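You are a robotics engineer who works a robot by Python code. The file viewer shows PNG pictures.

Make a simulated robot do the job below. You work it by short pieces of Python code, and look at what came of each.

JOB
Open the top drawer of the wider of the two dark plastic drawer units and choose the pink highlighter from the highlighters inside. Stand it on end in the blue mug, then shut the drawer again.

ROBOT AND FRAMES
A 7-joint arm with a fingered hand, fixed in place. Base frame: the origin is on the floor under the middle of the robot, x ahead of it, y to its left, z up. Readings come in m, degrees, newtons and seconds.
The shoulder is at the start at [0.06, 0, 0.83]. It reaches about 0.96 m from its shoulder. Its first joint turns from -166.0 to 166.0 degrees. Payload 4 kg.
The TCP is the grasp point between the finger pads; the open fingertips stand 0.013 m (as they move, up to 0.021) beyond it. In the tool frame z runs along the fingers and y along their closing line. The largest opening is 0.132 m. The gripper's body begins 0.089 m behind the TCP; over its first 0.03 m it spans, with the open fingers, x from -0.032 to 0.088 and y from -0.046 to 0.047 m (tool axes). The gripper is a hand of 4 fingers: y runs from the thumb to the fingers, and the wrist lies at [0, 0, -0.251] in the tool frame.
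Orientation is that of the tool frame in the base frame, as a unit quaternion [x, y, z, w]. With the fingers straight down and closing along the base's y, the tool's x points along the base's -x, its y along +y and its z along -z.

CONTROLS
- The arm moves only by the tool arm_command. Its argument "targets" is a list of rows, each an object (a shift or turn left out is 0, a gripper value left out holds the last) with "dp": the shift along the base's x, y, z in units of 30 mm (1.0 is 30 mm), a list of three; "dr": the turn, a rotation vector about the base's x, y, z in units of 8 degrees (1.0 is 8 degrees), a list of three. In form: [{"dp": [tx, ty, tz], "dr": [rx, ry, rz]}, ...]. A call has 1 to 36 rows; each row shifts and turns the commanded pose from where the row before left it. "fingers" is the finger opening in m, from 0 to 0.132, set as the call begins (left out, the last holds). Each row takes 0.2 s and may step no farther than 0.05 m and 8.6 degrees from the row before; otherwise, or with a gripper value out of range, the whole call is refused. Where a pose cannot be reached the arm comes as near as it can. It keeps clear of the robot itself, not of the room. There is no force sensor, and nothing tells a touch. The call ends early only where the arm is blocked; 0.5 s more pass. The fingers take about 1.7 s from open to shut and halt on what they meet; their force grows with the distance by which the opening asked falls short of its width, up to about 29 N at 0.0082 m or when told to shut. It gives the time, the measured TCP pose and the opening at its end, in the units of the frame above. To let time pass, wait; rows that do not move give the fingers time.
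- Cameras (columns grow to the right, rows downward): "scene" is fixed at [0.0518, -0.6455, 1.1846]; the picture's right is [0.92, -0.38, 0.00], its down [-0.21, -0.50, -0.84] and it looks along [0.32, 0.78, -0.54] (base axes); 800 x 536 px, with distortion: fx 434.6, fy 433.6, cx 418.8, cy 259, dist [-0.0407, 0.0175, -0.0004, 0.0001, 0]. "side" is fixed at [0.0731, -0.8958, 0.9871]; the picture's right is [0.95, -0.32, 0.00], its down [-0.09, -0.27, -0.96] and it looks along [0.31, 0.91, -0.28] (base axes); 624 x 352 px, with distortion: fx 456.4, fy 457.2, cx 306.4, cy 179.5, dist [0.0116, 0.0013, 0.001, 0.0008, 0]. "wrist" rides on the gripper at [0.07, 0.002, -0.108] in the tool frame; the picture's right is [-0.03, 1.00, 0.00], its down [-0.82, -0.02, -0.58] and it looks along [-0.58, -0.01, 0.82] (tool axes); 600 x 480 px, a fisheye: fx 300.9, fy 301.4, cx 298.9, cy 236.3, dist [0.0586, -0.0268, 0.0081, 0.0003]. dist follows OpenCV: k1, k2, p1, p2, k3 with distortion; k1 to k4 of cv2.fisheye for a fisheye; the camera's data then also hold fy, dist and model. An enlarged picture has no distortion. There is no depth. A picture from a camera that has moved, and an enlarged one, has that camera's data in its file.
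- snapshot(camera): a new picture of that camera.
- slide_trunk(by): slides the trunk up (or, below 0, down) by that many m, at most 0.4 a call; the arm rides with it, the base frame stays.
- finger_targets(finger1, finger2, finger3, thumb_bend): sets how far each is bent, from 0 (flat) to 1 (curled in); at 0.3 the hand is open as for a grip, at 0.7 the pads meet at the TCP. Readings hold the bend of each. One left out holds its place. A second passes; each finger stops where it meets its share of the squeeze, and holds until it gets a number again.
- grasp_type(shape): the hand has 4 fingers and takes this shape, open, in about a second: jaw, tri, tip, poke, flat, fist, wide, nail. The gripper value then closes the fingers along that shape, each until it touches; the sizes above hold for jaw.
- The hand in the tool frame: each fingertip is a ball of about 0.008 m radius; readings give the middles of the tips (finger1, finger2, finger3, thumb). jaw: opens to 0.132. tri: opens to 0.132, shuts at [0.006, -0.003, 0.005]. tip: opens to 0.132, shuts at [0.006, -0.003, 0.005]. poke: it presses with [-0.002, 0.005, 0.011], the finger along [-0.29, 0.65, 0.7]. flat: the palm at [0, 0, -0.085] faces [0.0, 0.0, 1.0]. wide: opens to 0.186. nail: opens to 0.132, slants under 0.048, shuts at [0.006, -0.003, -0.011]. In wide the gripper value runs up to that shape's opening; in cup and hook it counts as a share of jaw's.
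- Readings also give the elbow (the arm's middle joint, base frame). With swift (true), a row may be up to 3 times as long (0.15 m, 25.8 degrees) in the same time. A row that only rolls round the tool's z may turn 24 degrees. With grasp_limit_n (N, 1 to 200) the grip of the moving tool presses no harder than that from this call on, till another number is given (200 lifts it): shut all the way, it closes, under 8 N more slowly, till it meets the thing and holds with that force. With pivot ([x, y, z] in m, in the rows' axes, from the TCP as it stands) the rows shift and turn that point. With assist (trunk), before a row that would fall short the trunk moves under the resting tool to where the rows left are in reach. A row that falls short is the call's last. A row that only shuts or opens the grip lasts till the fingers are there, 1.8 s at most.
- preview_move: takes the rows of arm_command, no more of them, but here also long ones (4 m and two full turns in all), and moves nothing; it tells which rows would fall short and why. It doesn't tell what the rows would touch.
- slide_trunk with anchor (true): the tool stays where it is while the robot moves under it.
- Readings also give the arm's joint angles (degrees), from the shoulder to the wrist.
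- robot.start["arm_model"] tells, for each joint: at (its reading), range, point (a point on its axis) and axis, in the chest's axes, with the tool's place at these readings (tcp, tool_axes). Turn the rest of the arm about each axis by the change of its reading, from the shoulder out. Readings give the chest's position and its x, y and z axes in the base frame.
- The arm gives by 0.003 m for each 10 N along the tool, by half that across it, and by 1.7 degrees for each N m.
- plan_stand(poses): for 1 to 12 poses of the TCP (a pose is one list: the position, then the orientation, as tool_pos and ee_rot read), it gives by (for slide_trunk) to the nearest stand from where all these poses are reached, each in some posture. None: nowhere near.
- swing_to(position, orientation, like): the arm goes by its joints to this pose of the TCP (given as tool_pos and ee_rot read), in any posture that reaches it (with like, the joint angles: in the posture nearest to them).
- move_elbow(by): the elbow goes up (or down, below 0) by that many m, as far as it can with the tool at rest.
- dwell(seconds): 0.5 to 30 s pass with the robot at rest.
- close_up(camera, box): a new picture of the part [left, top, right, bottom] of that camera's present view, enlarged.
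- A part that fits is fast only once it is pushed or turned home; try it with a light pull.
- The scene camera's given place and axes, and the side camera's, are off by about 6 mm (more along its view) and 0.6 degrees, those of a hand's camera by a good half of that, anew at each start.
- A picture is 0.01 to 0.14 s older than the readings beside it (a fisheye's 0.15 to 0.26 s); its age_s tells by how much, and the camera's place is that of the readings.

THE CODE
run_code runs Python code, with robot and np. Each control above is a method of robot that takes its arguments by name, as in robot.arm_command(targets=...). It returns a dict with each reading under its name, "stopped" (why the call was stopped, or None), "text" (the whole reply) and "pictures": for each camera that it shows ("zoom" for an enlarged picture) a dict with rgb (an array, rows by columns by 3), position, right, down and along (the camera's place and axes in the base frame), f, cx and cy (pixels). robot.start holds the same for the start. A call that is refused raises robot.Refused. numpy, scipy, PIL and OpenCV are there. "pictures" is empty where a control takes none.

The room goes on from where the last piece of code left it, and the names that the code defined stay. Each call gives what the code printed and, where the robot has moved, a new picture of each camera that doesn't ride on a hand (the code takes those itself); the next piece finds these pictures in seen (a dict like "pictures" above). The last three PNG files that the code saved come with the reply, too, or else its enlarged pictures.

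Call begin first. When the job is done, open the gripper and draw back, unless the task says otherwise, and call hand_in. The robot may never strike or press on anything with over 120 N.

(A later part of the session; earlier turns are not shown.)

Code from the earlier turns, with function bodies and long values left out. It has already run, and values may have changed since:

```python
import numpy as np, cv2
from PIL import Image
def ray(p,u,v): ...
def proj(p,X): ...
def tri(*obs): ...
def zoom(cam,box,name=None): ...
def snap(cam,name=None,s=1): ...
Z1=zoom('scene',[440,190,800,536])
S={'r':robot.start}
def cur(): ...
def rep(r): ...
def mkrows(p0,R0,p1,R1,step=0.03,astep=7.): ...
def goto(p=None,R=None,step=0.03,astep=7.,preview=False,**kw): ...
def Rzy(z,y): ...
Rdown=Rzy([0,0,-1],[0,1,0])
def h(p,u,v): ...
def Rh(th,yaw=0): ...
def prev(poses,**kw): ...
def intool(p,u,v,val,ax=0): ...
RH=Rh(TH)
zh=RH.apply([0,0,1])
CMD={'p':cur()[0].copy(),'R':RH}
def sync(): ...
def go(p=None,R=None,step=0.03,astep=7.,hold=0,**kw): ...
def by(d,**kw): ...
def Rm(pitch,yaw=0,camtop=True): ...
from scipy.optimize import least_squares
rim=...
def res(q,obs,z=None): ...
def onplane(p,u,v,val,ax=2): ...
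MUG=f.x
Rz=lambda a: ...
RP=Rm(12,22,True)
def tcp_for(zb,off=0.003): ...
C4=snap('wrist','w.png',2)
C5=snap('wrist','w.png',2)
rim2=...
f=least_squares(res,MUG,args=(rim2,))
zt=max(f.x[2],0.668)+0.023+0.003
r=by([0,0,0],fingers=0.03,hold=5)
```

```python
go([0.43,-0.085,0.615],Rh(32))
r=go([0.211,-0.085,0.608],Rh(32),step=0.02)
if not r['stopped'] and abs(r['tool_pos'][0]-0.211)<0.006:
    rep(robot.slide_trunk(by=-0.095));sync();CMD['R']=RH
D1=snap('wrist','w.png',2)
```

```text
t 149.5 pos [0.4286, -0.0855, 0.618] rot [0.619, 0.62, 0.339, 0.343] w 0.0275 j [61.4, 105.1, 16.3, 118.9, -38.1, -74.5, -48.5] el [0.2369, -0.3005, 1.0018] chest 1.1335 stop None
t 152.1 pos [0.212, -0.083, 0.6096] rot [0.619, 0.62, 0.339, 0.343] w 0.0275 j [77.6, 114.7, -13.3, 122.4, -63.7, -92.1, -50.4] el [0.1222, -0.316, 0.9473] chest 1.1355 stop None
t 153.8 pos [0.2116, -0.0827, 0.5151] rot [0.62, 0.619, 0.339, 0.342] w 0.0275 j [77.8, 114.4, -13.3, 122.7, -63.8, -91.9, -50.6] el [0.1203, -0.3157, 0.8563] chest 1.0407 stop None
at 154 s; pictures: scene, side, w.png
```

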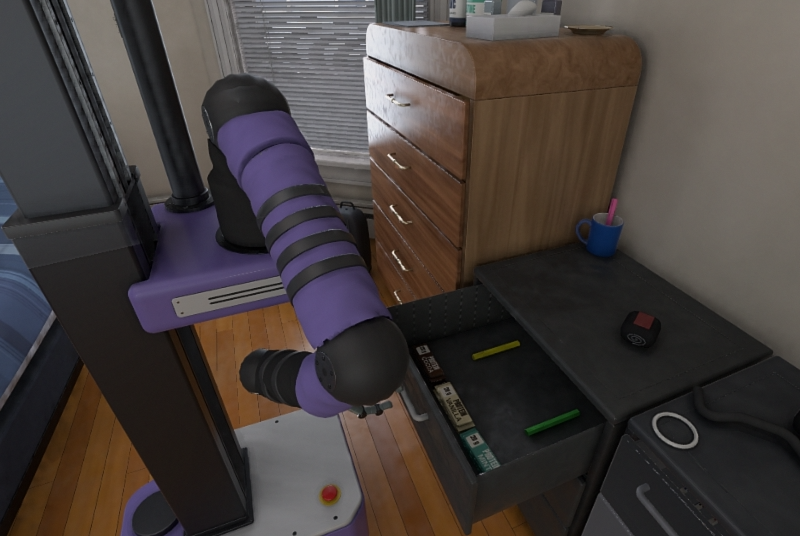

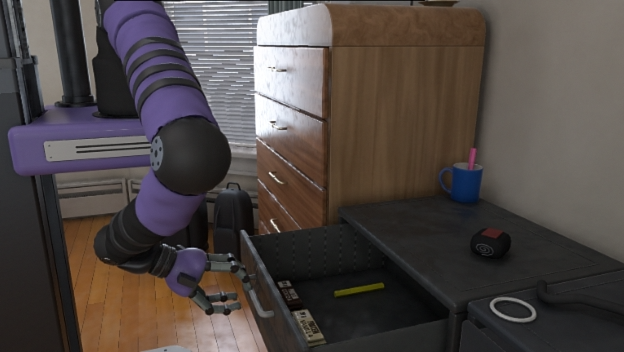

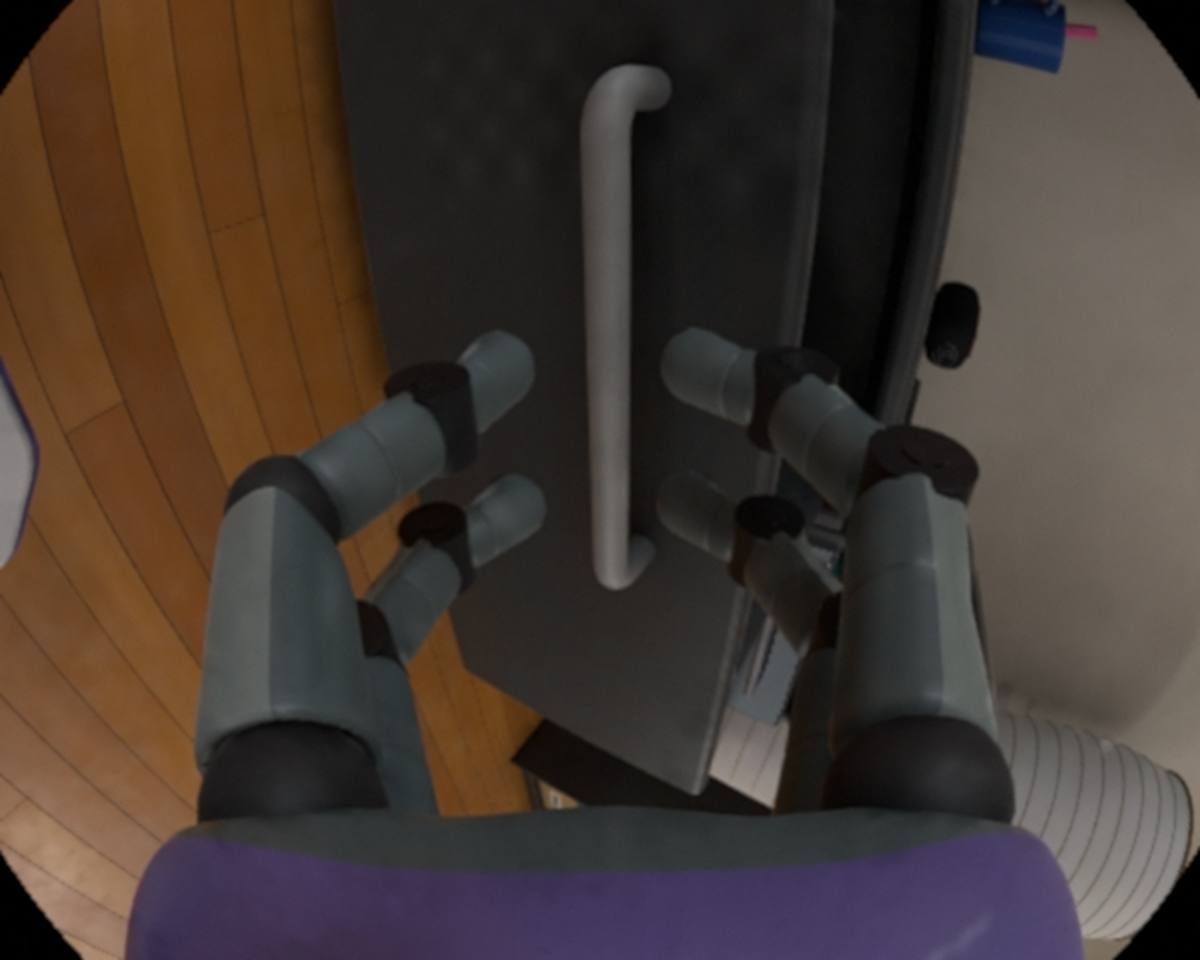

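```python
go([0.238,-0.084,0.496],RH,step=0.007,fingers=0.024)
r=go([0.36,-0.084,0.496],RH,step=0.008);print(r['fingertips'])
if not r['stopped']:
    r=go([0.475,-0.084,0.496],RH,step=0.008,hold=1);print(r['fingertips'])
D2=snap('wrist','w.png',2)
zoom('scene',[440,190,800,536],'z1.png');
```

```text
t 155.3 pos [0.2374, -0.0858, 0.4962] rot [0.619, 0.619, 0.339, 0.344] w 0.0247 j [76.3, 115.2, -9.2, 119.3, -60.7, -88.6, -49.0] el [0.1277, -0.3111, 0.848] chest 1.0407 stop None
t 158.8 pos [0.3582, -0.0856, 0.4958] rot [0.618, 0.62, 0.34, 0.343] w 0.0247 j [67.9, 110.8, 7.9, 117.8, -47.4, -78.3, -49.2] el [0.1879, -0.3049, 0.8724] chest 1.0407 stop None
[[0.0183, 0.0194, 0.0046], [-0.0176, 0.0198, 0.0043], [-0.0175, -0.0187, 0.0052], [0.019, -0.0193, 0.0049]]
t 162.1 pos [0.4732, -0.0853, 0.4945] rot [0.619, 0.619, 0.339, 0.344] w 0.0247 j [59.9, 108.1, 21.4, 110.0, -35.9, -67.6, -48.4] el [0.245, -0.288, 0.8932] chest 1.0405 stop None
[[0.0178, 0.0213, 0.0049], [-0.0183, 0.0217, 0.0046], [-0.0175, -0.0187, 0.0052], [0.019, -0.0193, 0.0049]]
at 162 s; pictures: scene, side, w.png, z1.png
```

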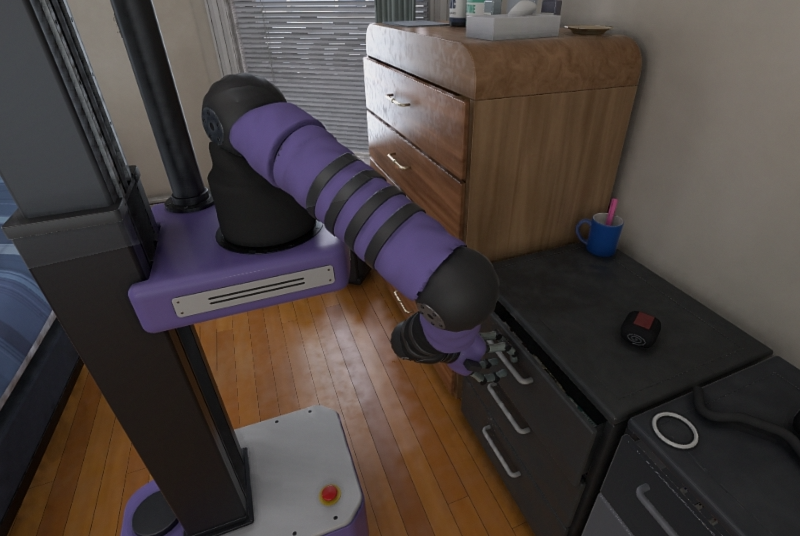

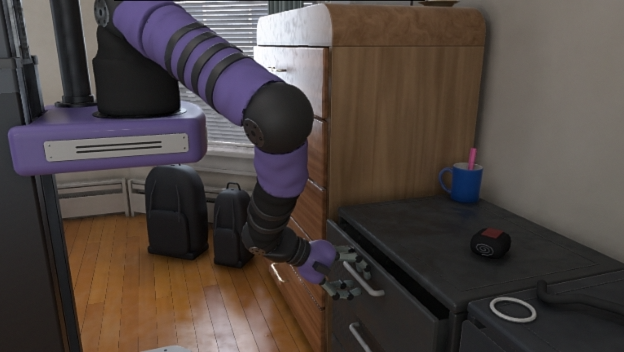

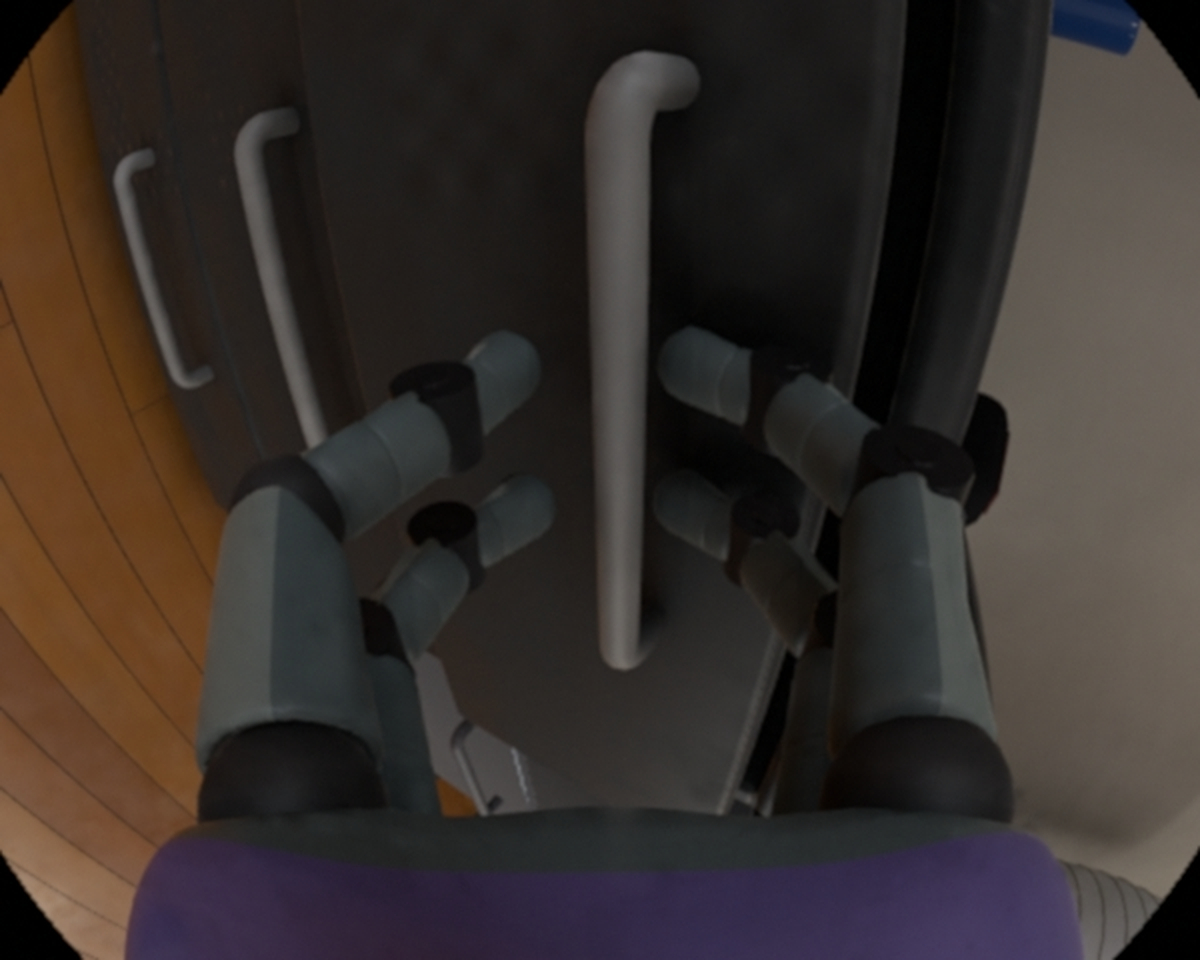

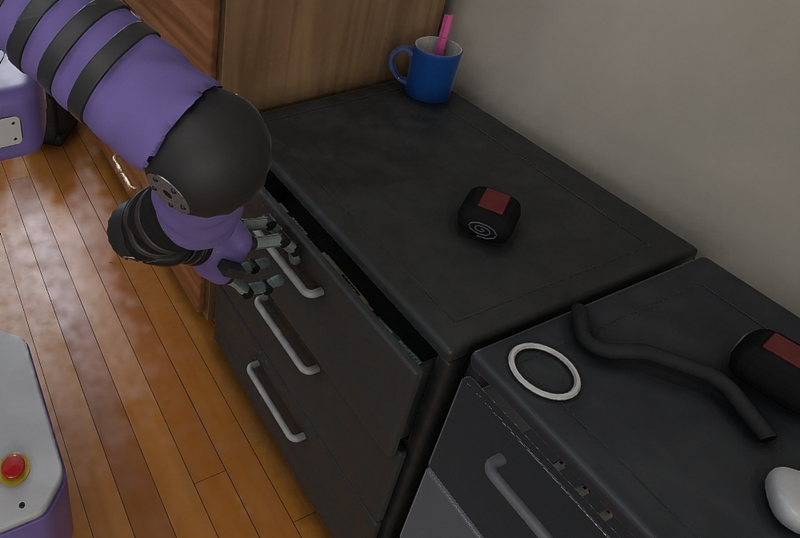

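```python
go([0.494,-0.084,0.4965],RH,step=0.004,hold=1)
for x in (0.497,0.4995,0.502,0.504):
    r=go([x,-0.084,0.4965],RH,step=0.003,hold=2);print(x,r['fingertips'][:2])
    if x-r['tool_pos'][0]>0.0042: break
by(-0.04*zh,step=0.008)
go([0.42,-0.085,0.56],RH)
go([0.40,-0.12,0.70],Rh(85))
E1=zoom('scene',[440,190,800,536],'z1.png');E2=zoom('side',[320,140,624,352],'z2.png')
d=np.abs(E1['rgb'].astype(int)-Z1['rgb'].astype(int)).clip(0,60)*4
Image.fromarray(d.astype(np.uint8)).save('diff.png')
```

```text
t 163.8 pos [0.4914, -0.0843, 0.4972] rot [0.619, 0.62, 0.339, 0.343] w 0.0244 j [58.2, 107.6, 23.2, 108.3, -34.0, -65.9, -48.1] el [0.2512, -0.2829, 0.8932] chest 1.0405 stop None
t 164.7 pos [0.4955, -0.0849, 0.4959] rot [0.619, 0.619, 0.34, 0.343] w 0.0249 j [58.0, 107.5, 23.4, 107.9, -33.9, -65.5, -48.0] el [0.254, -0.2803, 0.8942] chest 1.0405 stop None
0.497 [[0.0177, 0.0194, 0.0048], [-0.0181, 0.0199, 0.0053]]
t 165.4 pos [0.4964, -0.0853, 0.4958] rot [0.619, 0.619, 0.341, 0.343] w 0.0237 j [57.9, 107.5, 23.5, 107.9, -33.9, -65.5, -47.9] el [0.254, -0.2803, 0.8942] chest 1.0406 stop None
0.4995 [[0.0182, 0.0183, 0.0047], [-0.0176, 0.0184, 0.0051]]
t 166.5 pos [0.4965, -0.0849, 0.4974] rot [0.619, 0.619, 0.34, 0.343] w 0.0249 j [57.8, 107.5, 23.6, 107.8, -33.8, -65.4, -47.9] el [0.255, -0.2826, 0.8947] chest 1.0405 stop None
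0.502 [[0.018, 0.0184, 0.0043], [-0.0175, 0.0181, 0.005]]
t 168.1 pos [0.4664, -0.0863, 0.5185] rot [0.62, 0.619, 0.339, 0.343] w 0.0242 j [61.0, 105.5, 21.4, 114.7, -35.2, -68.9, -50.0] el [0.2402, -0.296, 0.9086] chest 1.0409 stop None
t 169.1 pos [0.4195, -0.0852, 0.559] rot [0.619, 0.62, 0.339, 0.342] w 0.0239 j [64.6, 101.3, 17.2, 126.3, -37.8, -75.1, -52.4] el [0.2203, -0.3163, 0.9332] chest 1.0409 stop None
t 171.2 pos [0.4008, -0.1218, 0.6999] rot [0.707, 0.706, 0.029, 0.03] w 0.0239 j [24.0, 44.6, 3.7, 132.3, 41.0, -1.6, -62.5] el [0.3227, -0.1126, 1.2812] chest 1.0411 stop None
at 171 s; pictures: scene, side, z1.png, z2.png, diff.png
```

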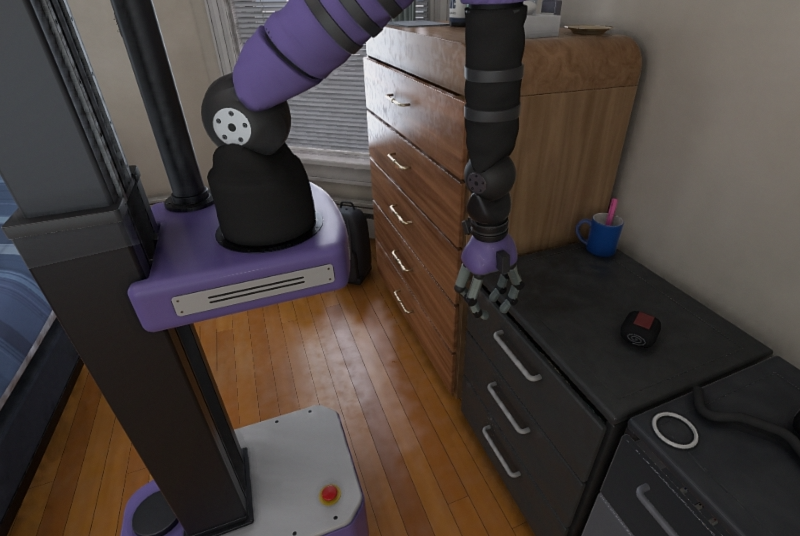

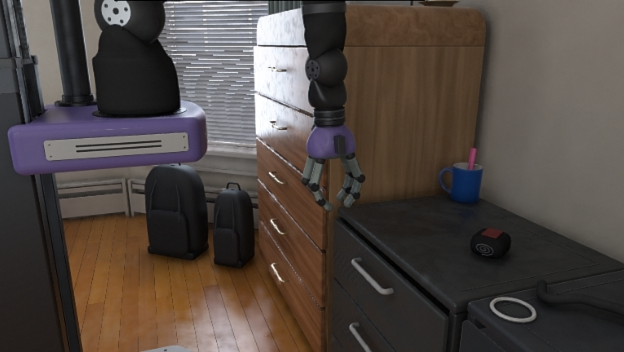

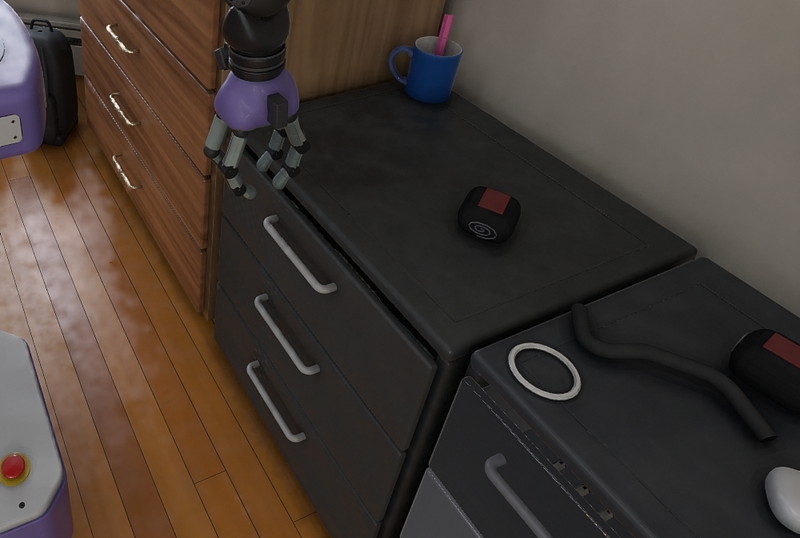

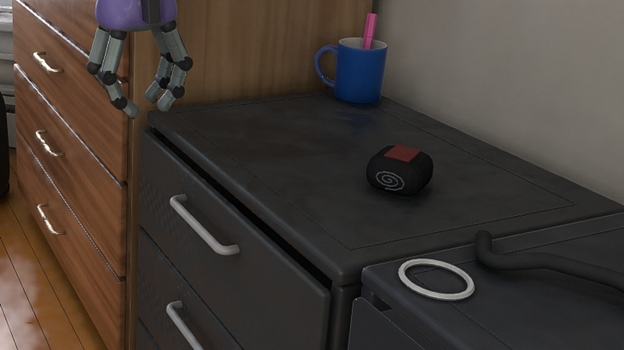

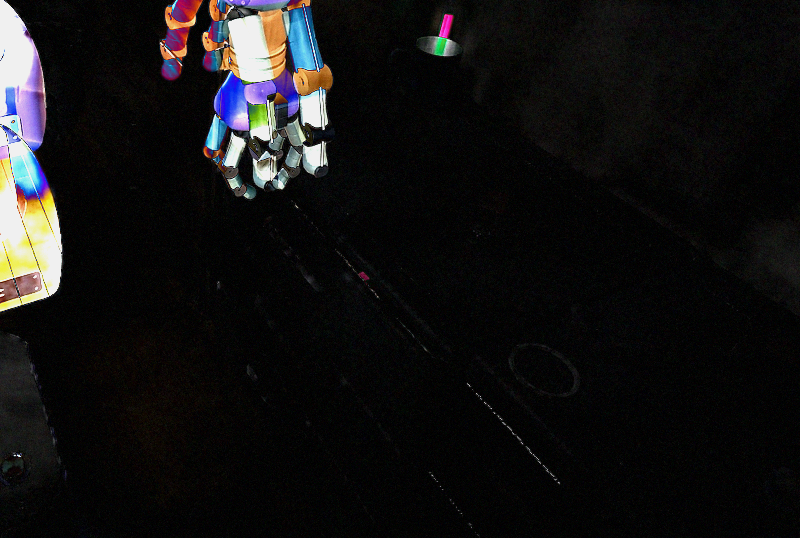

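```python
go([0.38,-0.20,0.86],Rh(90),fingers=0.132,hold=3)
robot.dwell(seconds=2)
zoom('side',[425,135,515,210],'z1.png');zoom('scene',[440,190,800,536],'z2.png');
```

```text
t 173.0 pos [0.3834, -0.2021, 0.8607] rot [0.707, 0.707, -0.003, 0.001] w 0.1319 j [5.0, 24.6, -31.6, 126.0, 21.8, 34.6, -52.4] el [0.2406, -0.0346, 1.3613] chest 1.0406 stop None
at 175 s; pictures: scene, side, z1.png, z2.png
```

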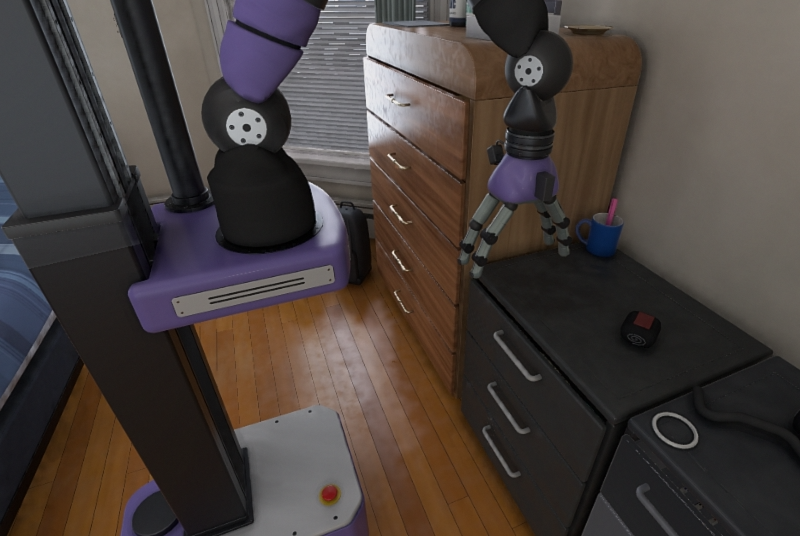

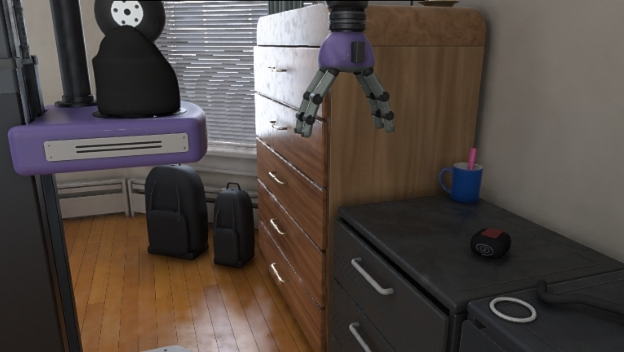

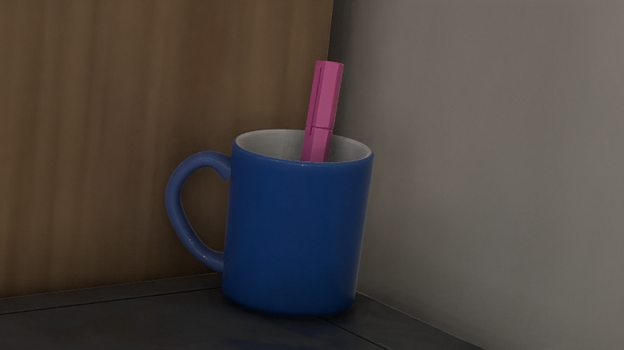

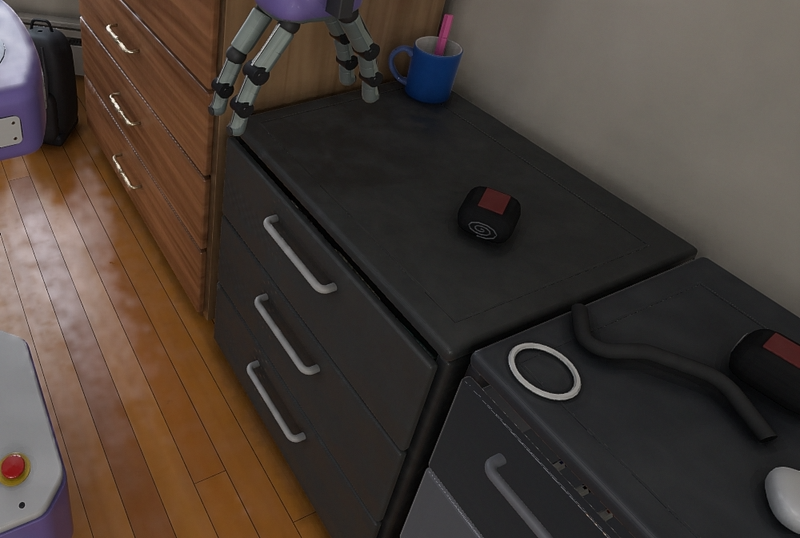

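Request:
hand_in()

```text
Handed in.
```

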